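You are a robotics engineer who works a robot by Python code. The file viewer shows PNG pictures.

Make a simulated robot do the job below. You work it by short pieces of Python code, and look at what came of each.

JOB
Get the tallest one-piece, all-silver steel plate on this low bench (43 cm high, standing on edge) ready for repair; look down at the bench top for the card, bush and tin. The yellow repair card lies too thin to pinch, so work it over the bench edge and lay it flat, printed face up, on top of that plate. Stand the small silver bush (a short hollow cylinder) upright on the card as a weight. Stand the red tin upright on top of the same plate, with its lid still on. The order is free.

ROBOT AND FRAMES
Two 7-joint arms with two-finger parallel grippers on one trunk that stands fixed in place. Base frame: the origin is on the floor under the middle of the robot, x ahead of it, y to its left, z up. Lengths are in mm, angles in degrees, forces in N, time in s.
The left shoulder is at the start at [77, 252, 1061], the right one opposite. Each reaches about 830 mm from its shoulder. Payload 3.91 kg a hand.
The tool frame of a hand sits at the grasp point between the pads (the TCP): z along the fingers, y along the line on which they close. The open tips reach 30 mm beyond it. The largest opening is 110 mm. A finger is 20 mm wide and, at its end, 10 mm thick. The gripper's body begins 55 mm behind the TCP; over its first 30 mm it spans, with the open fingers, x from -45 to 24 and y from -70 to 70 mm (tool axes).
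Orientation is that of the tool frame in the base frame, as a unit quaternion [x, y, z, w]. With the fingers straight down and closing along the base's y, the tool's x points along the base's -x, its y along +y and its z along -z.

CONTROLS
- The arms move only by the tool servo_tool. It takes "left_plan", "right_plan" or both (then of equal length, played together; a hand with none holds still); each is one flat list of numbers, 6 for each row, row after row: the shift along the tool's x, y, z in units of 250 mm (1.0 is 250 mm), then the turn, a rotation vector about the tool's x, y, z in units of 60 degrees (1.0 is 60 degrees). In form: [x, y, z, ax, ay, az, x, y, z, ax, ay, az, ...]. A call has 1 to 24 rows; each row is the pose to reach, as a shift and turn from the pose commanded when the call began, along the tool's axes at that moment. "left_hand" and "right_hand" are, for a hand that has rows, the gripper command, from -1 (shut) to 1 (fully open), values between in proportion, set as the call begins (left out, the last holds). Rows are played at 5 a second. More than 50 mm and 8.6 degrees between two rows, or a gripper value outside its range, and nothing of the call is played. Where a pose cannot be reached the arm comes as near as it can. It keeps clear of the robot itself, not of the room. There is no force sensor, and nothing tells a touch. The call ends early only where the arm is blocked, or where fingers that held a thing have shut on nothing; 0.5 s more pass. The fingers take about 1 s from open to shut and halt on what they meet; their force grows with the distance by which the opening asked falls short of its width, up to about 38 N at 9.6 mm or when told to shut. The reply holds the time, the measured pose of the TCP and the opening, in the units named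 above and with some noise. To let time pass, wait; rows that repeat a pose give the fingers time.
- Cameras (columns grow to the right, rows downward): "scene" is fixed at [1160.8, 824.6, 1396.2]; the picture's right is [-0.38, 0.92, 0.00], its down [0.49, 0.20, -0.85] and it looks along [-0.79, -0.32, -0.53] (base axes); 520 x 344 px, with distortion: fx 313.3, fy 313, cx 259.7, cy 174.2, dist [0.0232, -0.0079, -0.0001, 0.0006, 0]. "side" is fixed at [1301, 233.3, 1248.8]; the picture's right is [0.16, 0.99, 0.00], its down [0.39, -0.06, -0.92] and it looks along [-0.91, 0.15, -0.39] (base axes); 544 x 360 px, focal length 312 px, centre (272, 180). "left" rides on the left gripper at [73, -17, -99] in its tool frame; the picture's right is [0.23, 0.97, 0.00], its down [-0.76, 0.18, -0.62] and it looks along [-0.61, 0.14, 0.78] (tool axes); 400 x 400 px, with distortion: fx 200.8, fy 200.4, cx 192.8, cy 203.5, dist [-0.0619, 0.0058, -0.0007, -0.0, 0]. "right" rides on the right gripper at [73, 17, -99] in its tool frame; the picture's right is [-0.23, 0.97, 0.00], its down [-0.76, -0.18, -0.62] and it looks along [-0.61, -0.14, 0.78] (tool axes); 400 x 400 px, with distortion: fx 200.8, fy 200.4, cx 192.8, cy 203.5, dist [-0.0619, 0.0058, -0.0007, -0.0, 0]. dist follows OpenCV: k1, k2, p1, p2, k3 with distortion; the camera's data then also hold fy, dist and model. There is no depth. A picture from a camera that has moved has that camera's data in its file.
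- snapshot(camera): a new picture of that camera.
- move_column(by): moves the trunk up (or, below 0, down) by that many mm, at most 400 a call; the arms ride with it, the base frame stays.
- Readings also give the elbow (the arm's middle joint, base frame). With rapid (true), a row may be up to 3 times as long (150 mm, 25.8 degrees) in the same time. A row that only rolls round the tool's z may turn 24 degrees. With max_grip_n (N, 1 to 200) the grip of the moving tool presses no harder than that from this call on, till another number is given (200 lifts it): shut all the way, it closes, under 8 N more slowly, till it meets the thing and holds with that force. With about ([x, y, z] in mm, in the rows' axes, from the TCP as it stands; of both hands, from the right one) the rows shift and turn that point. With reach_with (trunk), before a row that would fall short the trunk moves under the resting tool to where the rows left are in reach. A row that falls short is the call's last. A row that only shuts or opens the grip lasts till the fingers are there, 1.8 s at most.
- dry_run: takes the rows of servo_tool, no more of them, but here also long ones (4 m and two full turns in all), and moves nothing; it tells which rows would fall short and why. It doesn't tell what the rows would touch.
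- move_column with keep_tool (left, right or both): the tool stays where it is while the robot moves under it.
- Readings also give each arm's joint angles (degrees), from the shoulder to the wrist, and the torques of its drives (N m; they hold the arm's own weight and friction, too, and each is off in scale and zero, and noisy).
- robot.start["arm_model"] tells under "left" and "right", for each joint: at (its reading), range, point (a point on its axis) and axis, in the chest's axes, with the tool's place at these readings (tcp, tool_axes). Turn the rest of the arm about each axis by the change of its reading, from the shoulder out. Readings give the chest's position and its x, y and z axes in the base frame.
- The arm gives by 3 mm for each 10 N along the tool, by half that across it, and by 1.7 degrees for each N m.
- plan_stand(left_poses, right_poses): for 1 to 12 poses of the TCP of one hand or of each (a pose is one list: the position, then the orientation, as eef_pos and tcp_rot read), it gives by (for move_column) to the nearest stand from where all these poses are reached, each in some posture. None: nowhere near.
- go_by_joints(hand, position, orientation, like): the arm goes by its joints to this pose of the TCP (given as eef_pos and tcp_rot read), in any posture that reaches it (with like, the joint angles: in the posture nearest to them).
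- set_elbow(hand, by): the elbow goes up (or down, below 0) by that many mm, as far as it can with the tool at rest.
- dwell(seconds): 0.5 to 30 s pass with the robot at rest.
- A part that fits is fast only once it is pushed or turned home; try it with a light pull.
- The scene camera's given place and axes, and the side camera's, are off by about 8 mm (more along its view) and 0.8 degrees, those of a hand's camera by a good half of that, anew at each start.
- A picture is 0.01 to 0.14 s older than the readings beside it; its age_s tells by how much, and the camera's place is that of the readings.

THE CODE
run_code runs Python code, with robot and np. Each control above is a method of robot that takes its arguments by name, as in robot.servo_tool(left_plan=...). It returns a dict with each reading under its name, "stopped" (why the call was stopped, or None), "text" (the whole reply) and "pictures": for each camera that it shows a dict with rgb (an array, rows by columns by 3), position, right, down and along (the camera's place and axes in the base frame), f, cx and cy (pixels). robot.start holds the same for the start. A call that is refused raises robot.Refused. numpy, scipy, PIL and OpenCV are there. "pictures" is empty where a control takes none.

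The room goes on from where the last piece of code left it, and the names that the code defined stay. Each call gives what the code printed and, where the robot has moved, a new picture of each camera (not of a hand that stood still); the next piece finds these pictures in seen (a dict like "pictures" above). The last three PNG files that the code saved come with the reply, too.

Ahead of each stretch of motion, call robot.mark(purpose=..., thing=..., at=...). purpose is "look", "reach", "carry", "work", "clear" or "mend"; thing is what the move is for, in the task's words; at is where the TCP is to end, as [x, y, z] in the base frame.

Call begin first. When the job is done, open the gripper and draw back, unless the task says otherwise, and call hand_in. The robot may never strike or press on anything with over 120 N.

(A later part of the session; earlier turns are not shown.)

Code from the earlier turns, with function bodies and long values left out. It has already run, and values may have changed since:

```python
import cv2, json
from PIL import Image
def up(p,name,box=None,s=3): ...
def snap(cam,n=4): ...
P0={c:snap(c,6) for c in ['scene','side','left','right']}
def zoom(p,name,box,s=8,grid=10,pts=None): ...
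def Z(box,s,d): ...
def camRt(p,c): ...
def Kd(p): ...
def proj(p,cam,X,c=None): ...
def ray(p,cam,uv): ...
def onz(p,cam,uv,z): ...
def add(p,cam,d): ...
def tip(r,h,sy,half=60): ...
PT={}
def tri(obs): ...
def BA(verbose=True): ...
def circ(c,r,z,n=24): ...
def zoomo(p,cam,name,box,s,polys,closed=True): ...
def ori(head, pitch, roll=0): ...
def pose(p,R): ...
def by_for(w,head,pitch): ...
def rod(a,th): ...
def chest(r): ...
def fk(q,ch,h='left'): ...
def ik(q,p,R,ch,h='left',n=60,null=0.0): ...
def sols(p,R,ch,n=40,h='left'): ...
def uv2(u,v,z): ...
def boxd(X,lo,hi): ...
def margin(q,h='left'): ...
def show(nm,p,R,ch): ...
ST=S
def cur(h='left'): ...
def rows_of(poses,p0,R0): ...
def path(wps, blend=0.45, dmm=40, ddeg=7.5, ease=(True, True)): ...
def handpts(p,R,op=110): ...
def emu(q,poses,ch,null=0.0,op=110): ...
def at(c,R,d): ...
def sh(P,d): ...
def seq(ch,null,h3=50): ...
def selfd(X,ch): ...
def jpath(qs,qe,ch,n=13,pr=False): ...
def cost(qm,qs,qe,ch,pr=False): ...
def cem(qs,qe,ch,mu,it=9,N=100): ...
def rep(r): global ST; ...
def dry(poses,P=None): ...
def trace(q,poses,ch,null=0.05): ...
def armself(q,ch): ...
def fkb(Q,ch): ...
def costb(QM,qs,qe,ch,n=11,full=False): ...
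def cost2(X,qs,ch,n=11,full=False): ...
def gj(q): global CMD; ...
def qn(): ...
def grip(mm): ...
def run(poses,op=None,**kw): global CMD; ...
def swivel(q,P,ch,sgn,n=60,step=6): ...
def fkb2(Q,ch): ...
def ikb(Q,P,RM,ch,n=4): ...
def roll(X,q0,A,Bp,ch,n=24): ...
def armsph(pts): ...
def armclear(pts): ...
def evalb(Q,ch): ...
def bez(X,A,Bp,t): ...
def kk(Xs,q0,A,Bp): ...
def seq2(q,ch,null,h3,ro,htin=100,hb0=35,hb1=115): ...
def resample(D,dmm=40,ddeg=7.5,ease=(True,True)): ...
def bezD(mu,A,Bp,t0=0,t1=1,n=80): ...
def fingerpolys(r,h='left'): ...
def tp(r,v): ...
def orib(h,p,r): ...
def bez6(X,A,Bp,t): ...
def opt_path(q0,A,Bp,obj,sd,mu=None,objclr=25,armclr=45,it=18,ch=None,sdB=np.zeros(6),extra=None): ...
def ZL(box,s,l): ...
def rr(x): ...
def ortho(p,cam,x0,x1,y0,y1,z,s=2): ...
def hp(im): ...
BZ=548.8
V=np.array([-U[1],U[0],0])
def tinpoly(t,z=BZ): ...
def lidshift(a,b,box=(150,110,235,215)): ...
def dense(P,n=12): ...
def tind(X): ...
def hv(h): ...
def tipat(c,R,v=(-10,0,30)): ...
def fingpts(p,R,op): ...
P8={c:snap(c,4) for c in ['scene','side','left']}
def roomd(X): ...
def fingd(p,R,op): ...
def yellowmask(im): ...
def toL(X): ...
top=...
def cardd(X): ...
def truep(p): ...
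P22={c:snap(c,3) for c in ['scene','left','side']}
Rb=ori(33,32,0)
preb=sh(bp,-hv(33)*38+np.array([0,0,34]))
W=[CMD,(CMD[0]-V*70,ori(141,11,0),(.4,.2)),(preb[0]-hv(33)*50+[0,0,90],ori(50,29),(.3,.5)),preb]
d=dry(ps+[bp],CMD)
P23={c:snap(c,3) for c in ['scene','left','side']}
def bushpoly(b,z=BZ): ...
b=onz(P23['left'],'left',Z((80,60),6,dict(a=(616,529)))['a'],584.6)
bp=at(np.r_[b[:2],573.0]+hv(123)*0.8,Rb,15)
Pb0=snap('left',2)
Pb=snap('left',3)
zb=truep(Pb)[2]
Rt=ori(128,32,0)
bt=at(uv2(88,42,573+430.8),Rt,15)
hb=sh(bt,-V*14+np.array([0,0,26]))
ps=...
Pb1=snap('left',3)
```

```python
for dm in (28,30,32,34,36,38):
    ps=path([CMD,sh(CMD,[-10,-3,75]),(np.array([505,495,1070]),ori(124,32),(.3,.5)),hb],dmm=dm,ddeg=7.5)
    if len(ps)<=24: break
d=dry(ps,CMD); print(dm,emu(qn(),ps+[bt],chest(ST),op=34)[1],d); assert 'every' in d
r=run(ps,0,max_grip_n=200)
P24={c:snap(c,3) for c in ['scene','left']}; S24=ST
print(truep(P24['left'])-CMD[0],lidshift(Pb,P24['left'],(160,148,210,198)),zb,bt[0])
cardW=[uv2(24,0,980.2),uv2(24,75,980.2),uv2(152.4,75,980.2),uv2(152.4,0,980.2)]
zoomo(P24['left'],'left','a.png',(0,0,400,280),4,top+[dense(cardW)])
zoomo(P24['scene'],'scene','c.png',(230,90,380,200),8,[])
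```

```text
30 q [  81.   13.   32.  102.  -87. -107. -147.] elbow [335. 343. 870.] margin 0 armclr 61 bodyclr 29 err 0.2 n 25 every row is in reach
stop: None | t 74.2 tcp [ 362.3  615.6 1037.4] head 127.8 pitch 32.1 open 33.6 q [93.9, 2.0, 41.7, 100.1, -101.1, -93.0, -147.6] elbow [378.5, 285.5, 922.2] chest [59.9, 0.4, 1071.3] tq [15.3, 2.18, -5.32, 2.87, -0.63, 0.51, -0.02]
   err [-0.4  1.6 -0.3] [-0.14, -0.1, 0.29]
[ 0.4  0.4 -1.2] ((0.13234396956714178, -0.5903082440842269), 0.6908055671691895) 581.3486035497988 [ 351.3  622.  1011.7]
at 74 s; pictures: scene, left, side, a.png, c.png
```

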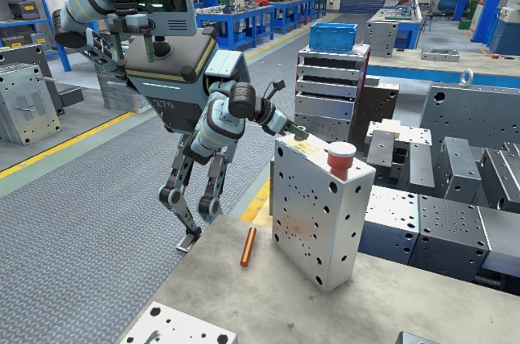

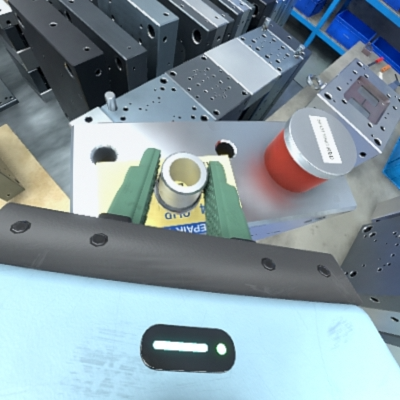

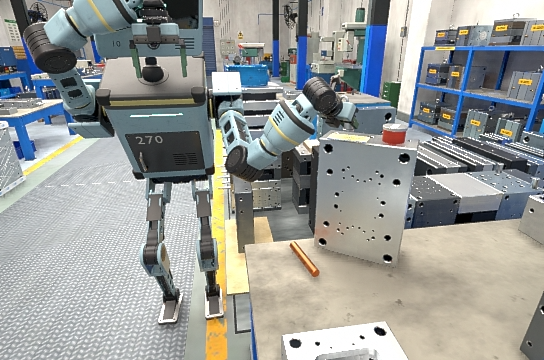

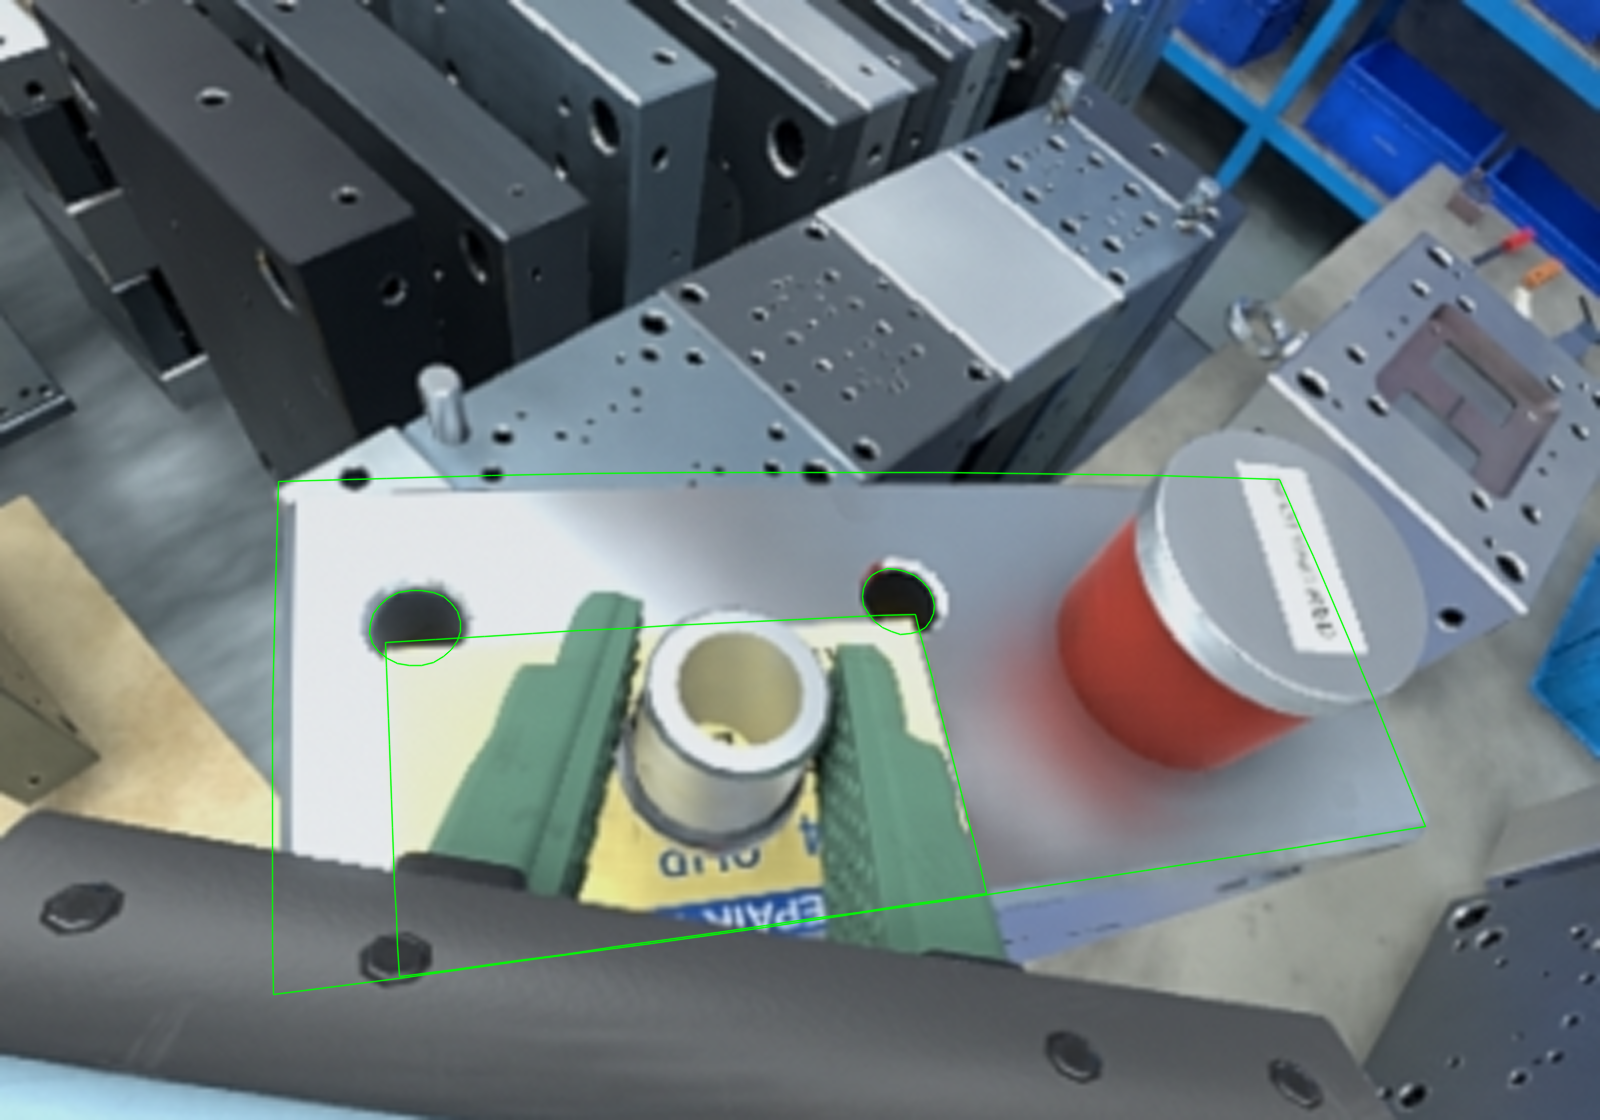

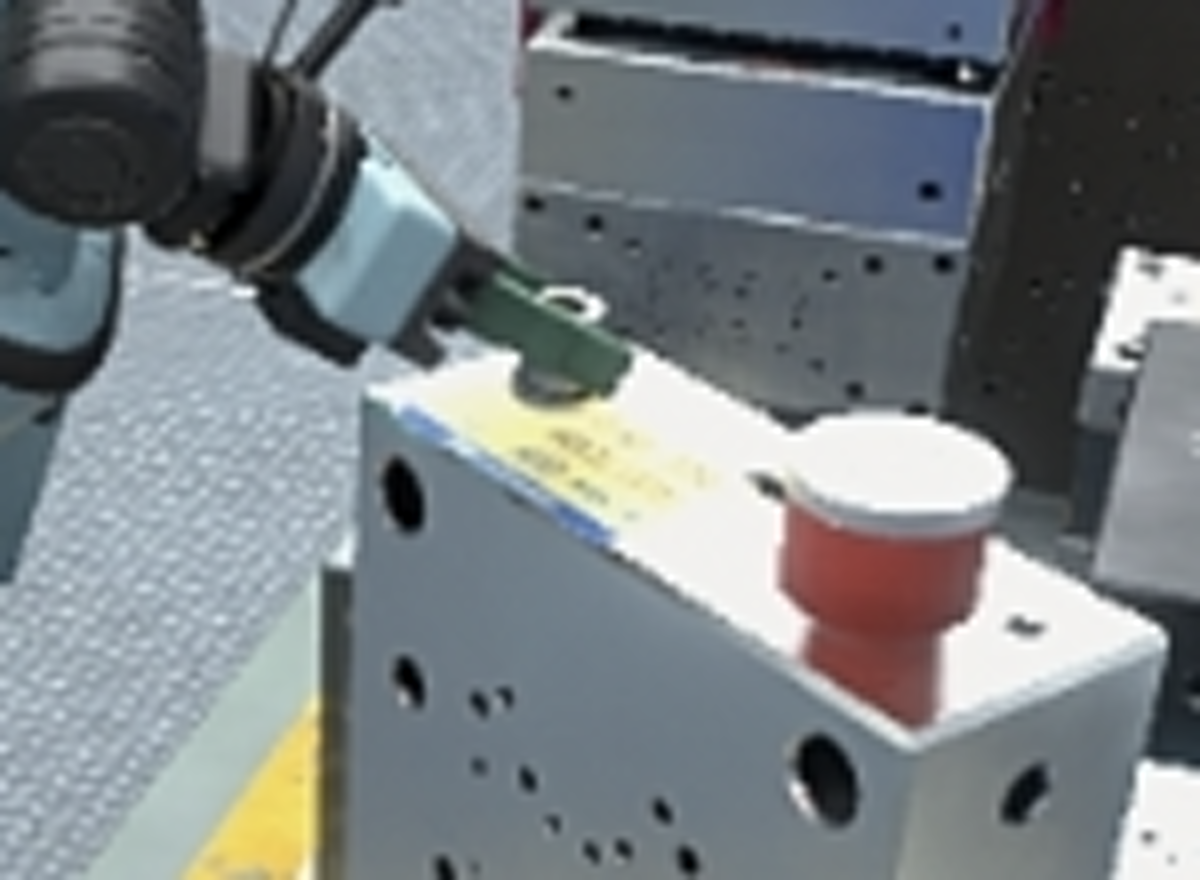

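```python
bt=at(uv2(88,41,573+431.5),Rt,15)
r=run(path([CMD,sh(bt,[0,0,13]),bt],dmm=13))
P25={c:snap(c,3) for c in ['scene','left']}
print(truep(P25['left']),truep(P25['left'])-CMD[0],lidshift(P24['left'],P25['left'],(160,148,210,198)))
Image.fromarray(np.hstack([zoomo(Pb,'left',None,(130,120,250,240),7,[]),zoomo(P25['left'],'left',None,(130,120,250,240),7,[])])).save('a.png')
zoomo(P25['scene'],'scene','c.png',(265,110,345,175),14,[])
```

```text
stop: None | t 75.3 tcp [ 352.9  622.6 1012. ] head 127.8 pitch 32.1 open 33.6 q [90.6, 1.7, 44.0, 102.2, -98.7, -91.3, -146.9] elbow [370.0, 281.3, 904.4] chest [59.8, 0.5, 1071.3] tq [14.96, 2.76, -5.2, 3.37, -0.58, 0.61, -0.03]
   err [ 0.8  1.2 -0.4] [-0.14, -0.1, 0.29]
[ 353.   621.5 1011.7] [ 0.9  0.1 -0.7] ((0.03067824302812383, 0.013082872574692317), 0.9230569122314453)
at 75 s; pictures: scene, left, side, a.png, c.png
```

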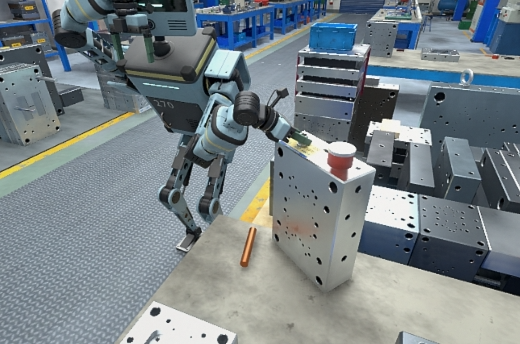

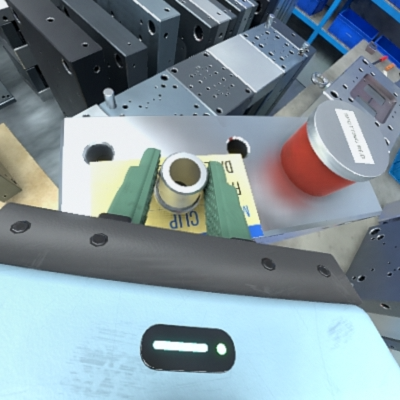

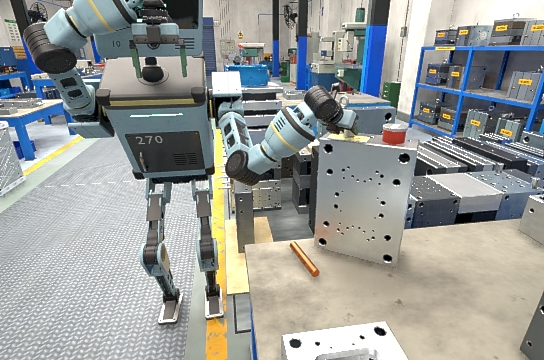

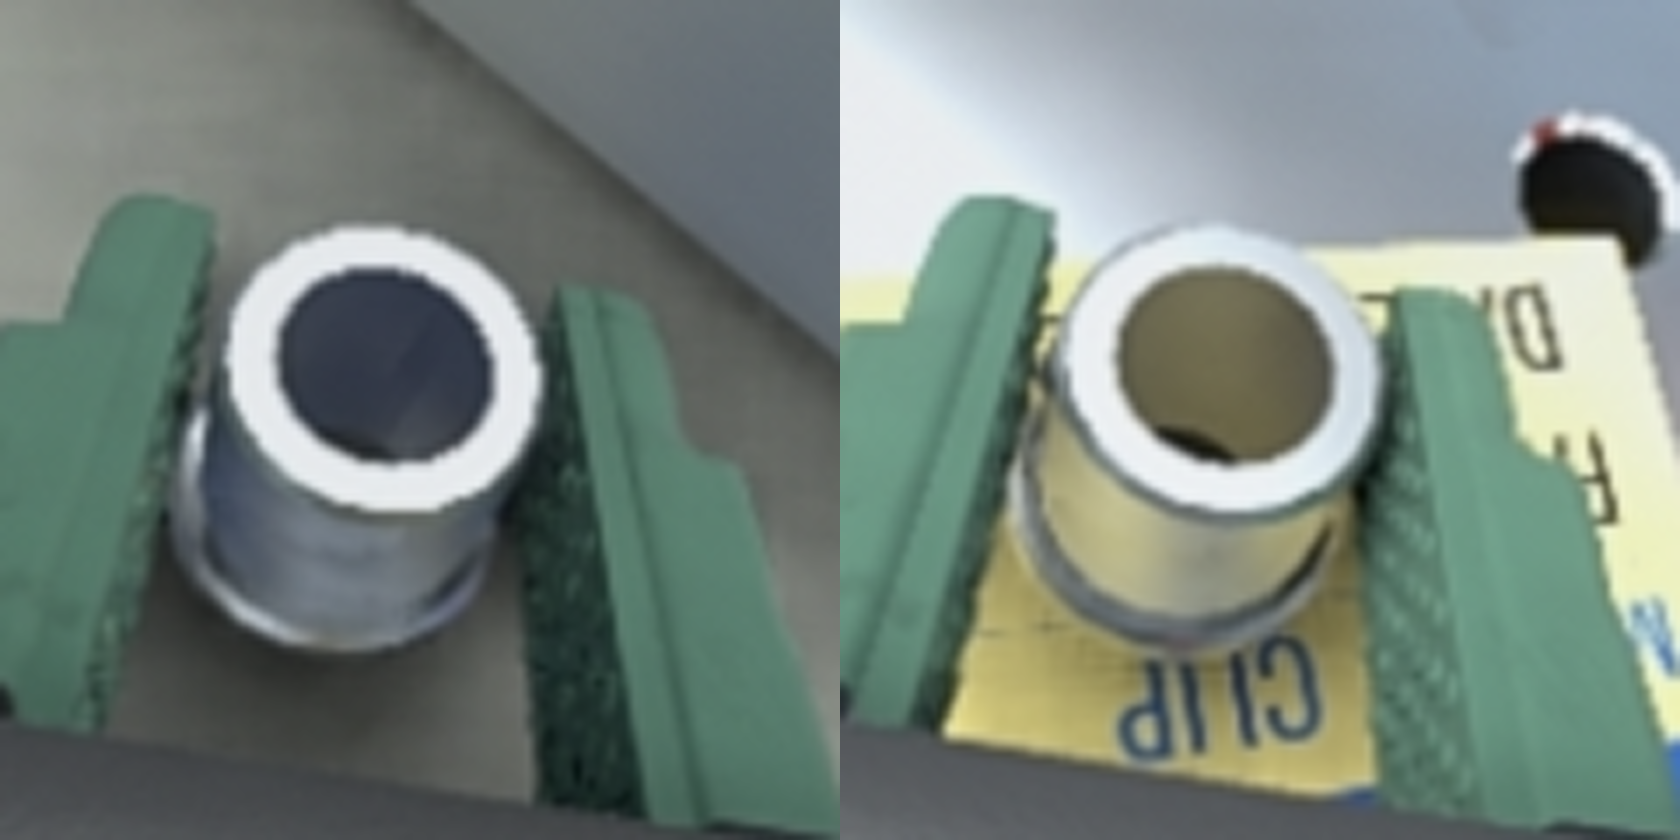

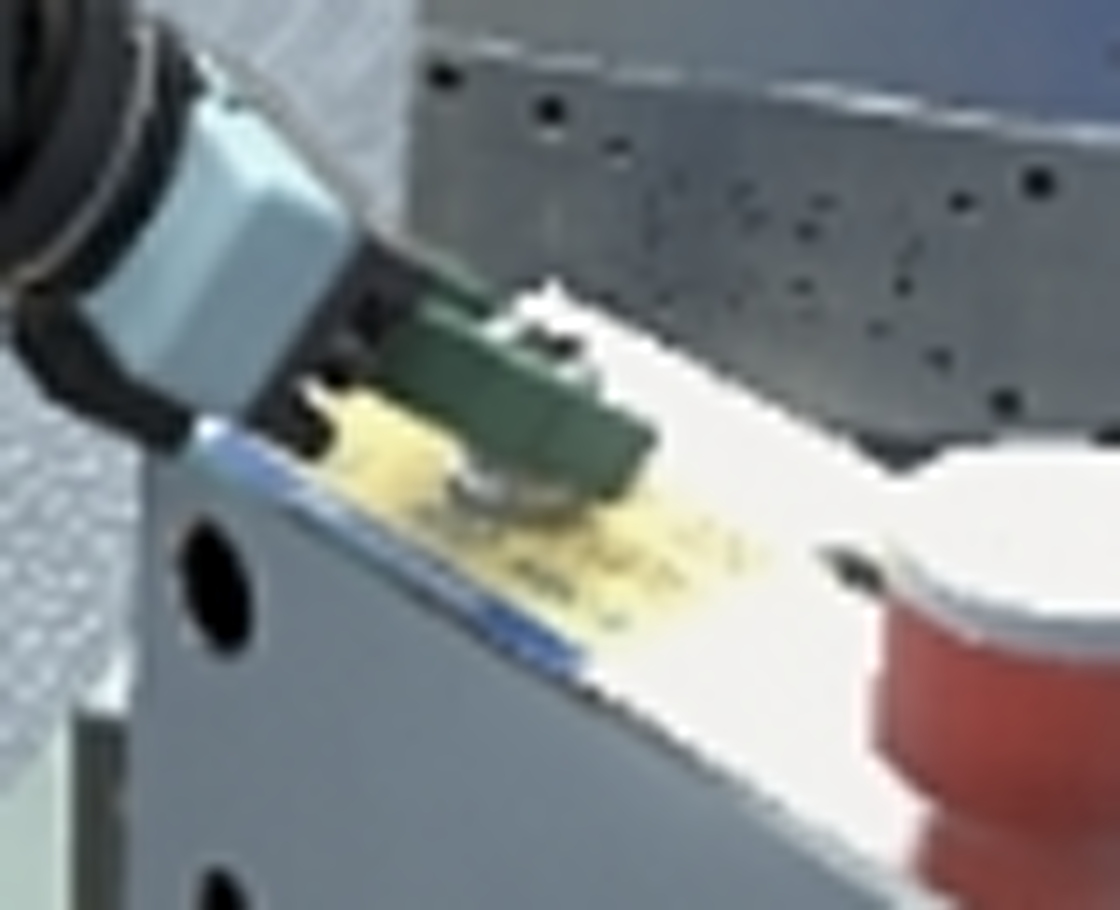

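```python
end=(CMD[0]-hv(128)*150+np.array([0,0,55]),ori(126,24,0))
ps=path([CMD,end],dmm=35); d=dry(ps,CMD); print(d,emu(qn(),ps,chest(ST),op=80)[1],min(tind(fingd(*P_,80)).min() for P_ in [CMD]+ps)); assert 'every' in d
robot.mark(purpose='clear',thing='small silver bush',at=end[0].tolist())
r=run([CMD],80); assert r['left_opening']>70
r=run(ps)
PF={c:snap(c,4) for c in ['scene','left','side']}
zoomo(PF['left'],'left','a.png',(50,0,380,200),5,[])
zoomo(PF['scene'],'scene','b.png',(260,110,385,195),11,[])
dif=np.abs(PF['scene']['rgb'].astype(int)-P0['scene']['rgb'].astype(int)).max(2)
Image.fromarray(cv2.resize(np.clip(dif*3,0,255).astype(np.uint8),None,fx=2.5,fy=2.5)).save('c.png')
```

```text
every row is in reach q [  94.   -8.   29.   92. -114. -101. -139.] elbow [381. 218. 927.] margin 14 armclr 101 bodyclr 42 err 0.2 n 7 49.975781624370896
stop: None | t 76.1 tcp [ 352.2  622.  1012.4] head 127.7 pitch 32.1 open 79.9 q [90.5, 1.7, 44.1, 102.2, -98.6, -91.2, -146.8] elbow [370.0, 281.3, 904.4] chest [59.8, 0.4, 1071.3] tq [14.36, 2.18, -4.7, 3.5, -0.43, 0.43, -0.05]
   err [ 0.1  0.6 -0. ] [-0.23, -0.05, 0.24]
stop: None | t 77.9 tcp [ 446.   502.9 1068.5] head 126.3 pitch 24.1 open 79.9 q [94.4, -8.3, 29.0, 91.3, -113.6, -101.2, -138.6] elbow [382.7, 215.3, 927.6] chest [59.7, 0.3, 1071.3] tq [17.29, 0.07, -4.02, 3.66, -0.57, 0.39, -0.07]
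   err [ 1.6 -0.3  1.1] [0.24, -0.13, -0.16]
at 78 s; pictures: scene, left, side, a.png, b.png, c.png
```

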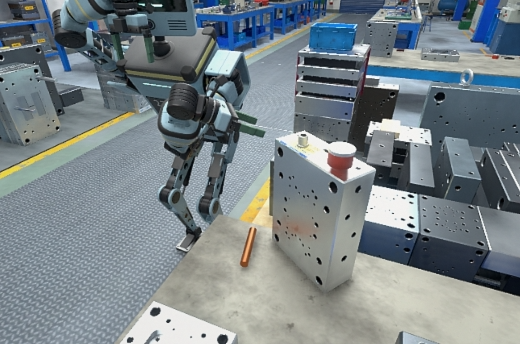

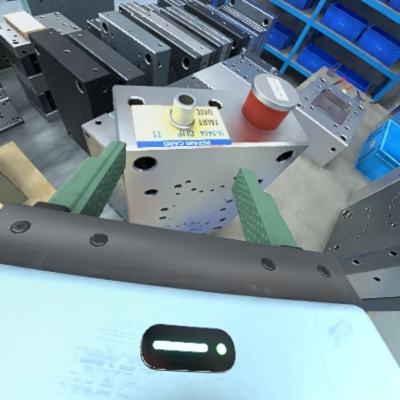

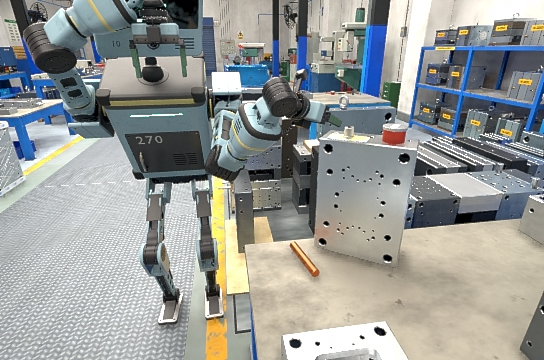

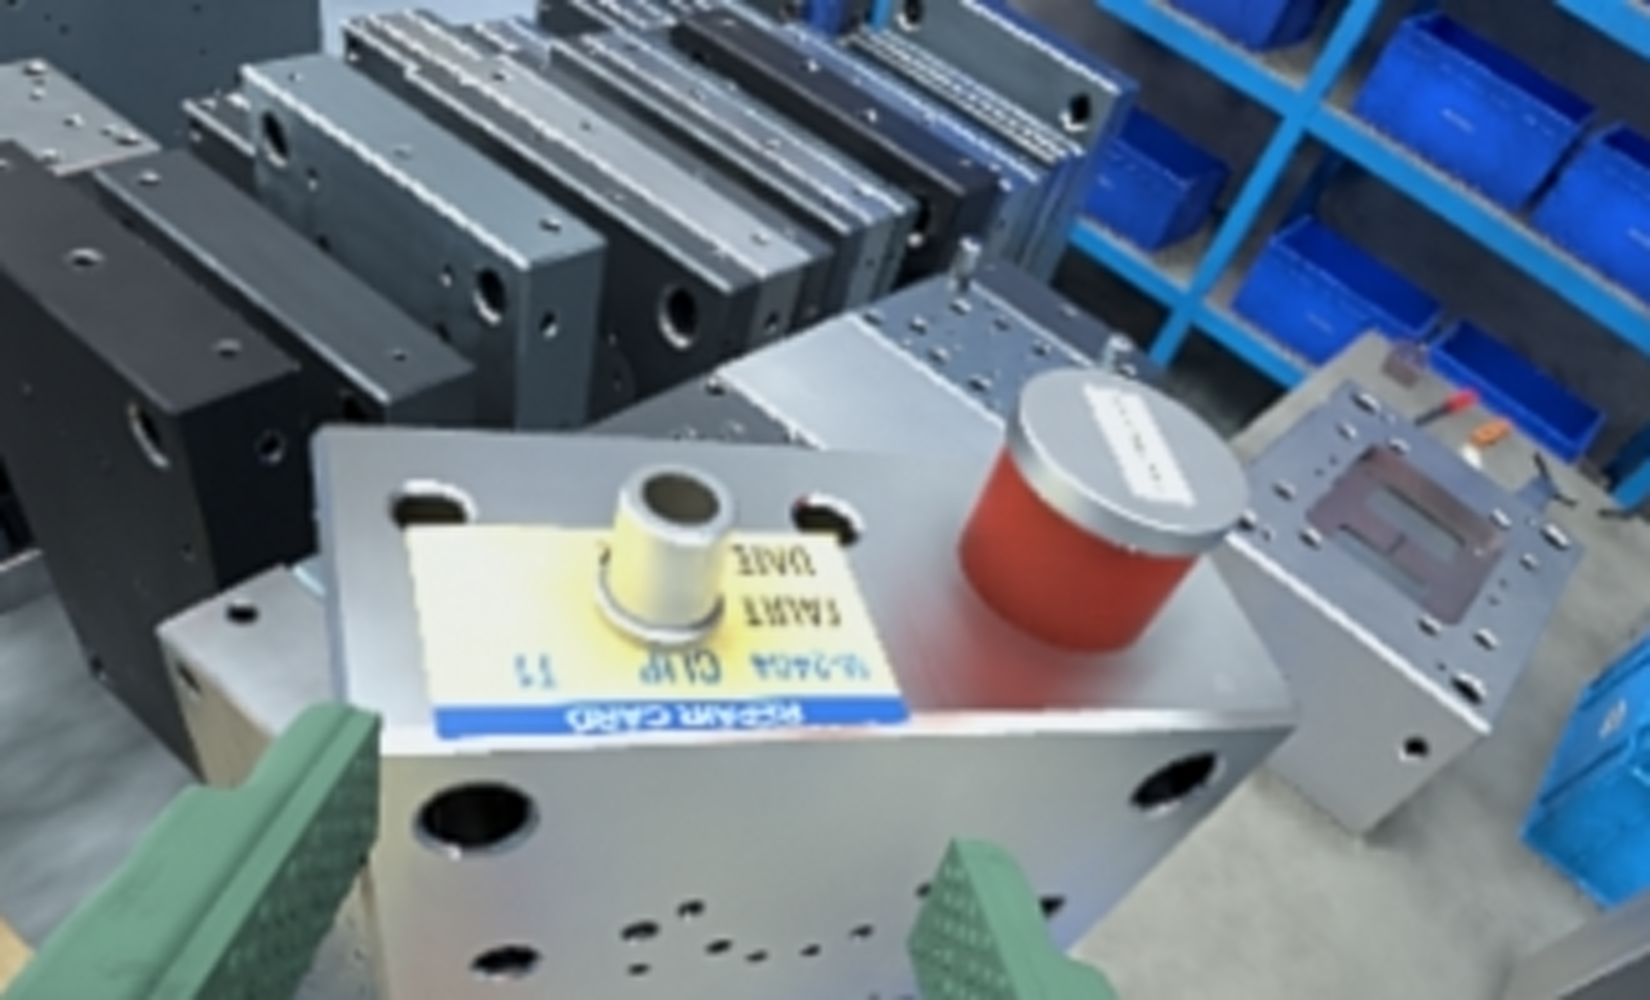

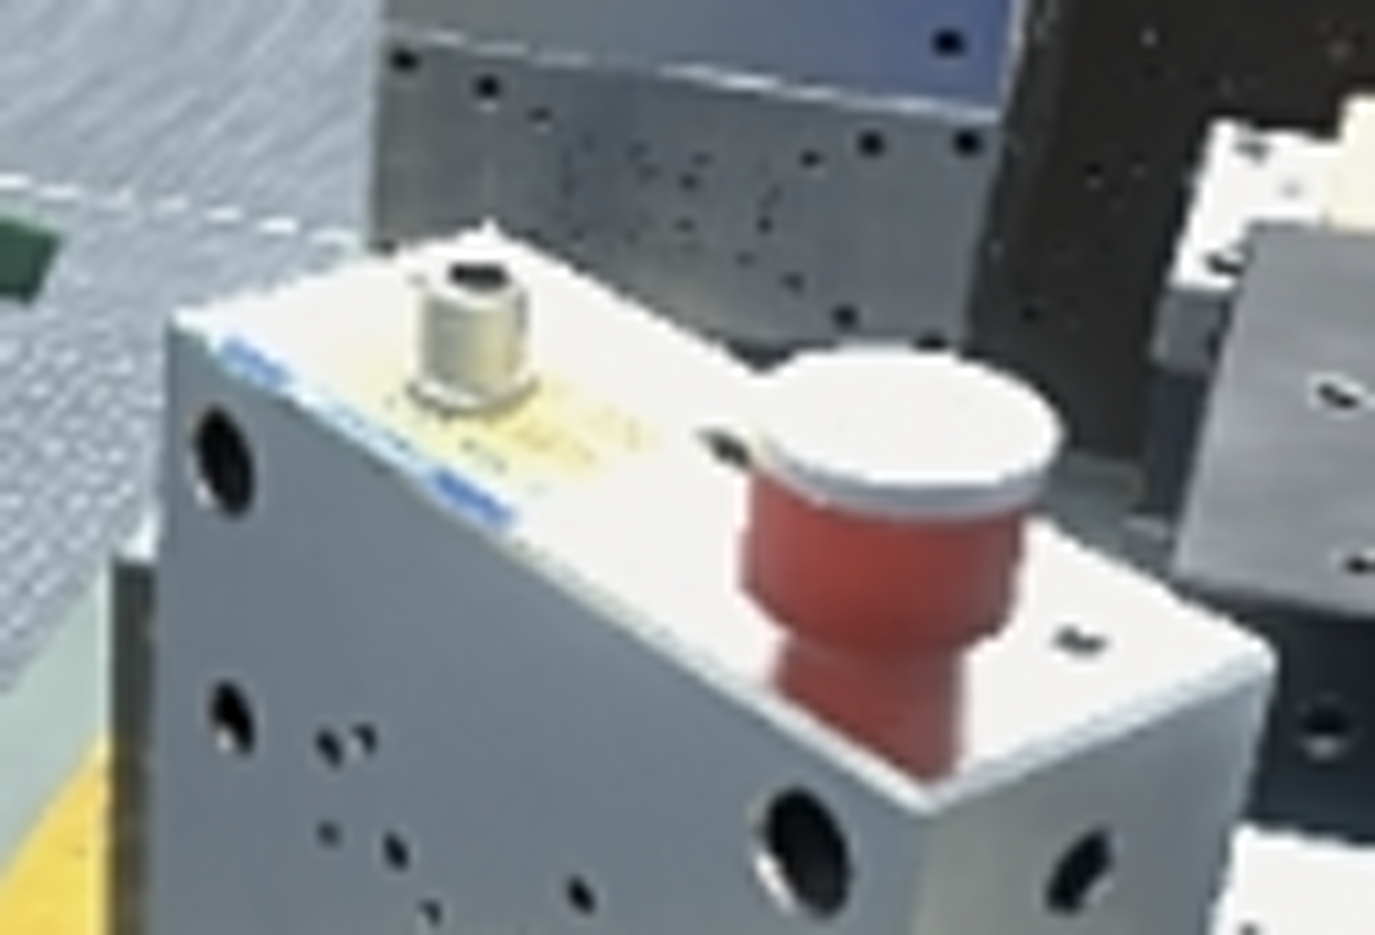

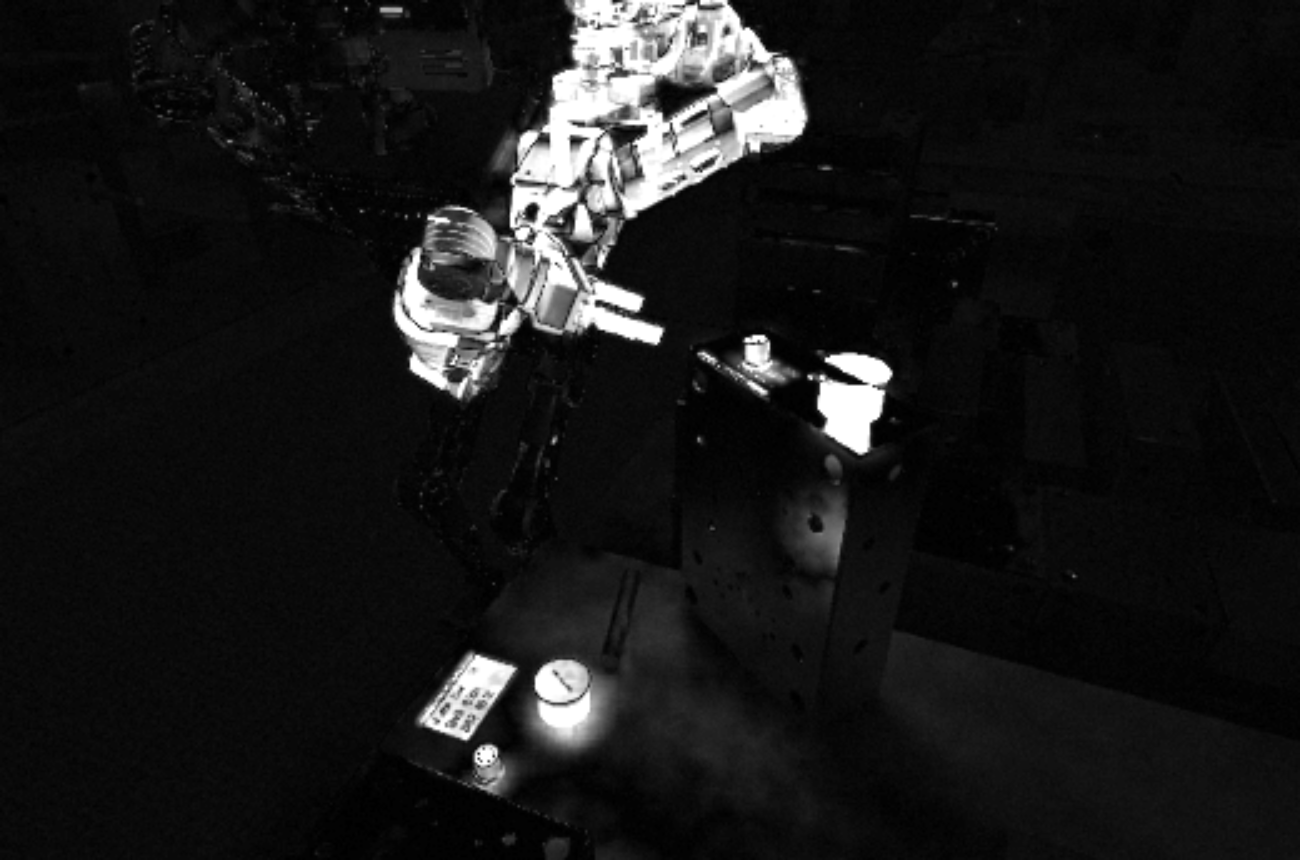

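Request:
hand_in()

```text
Handed in.
```

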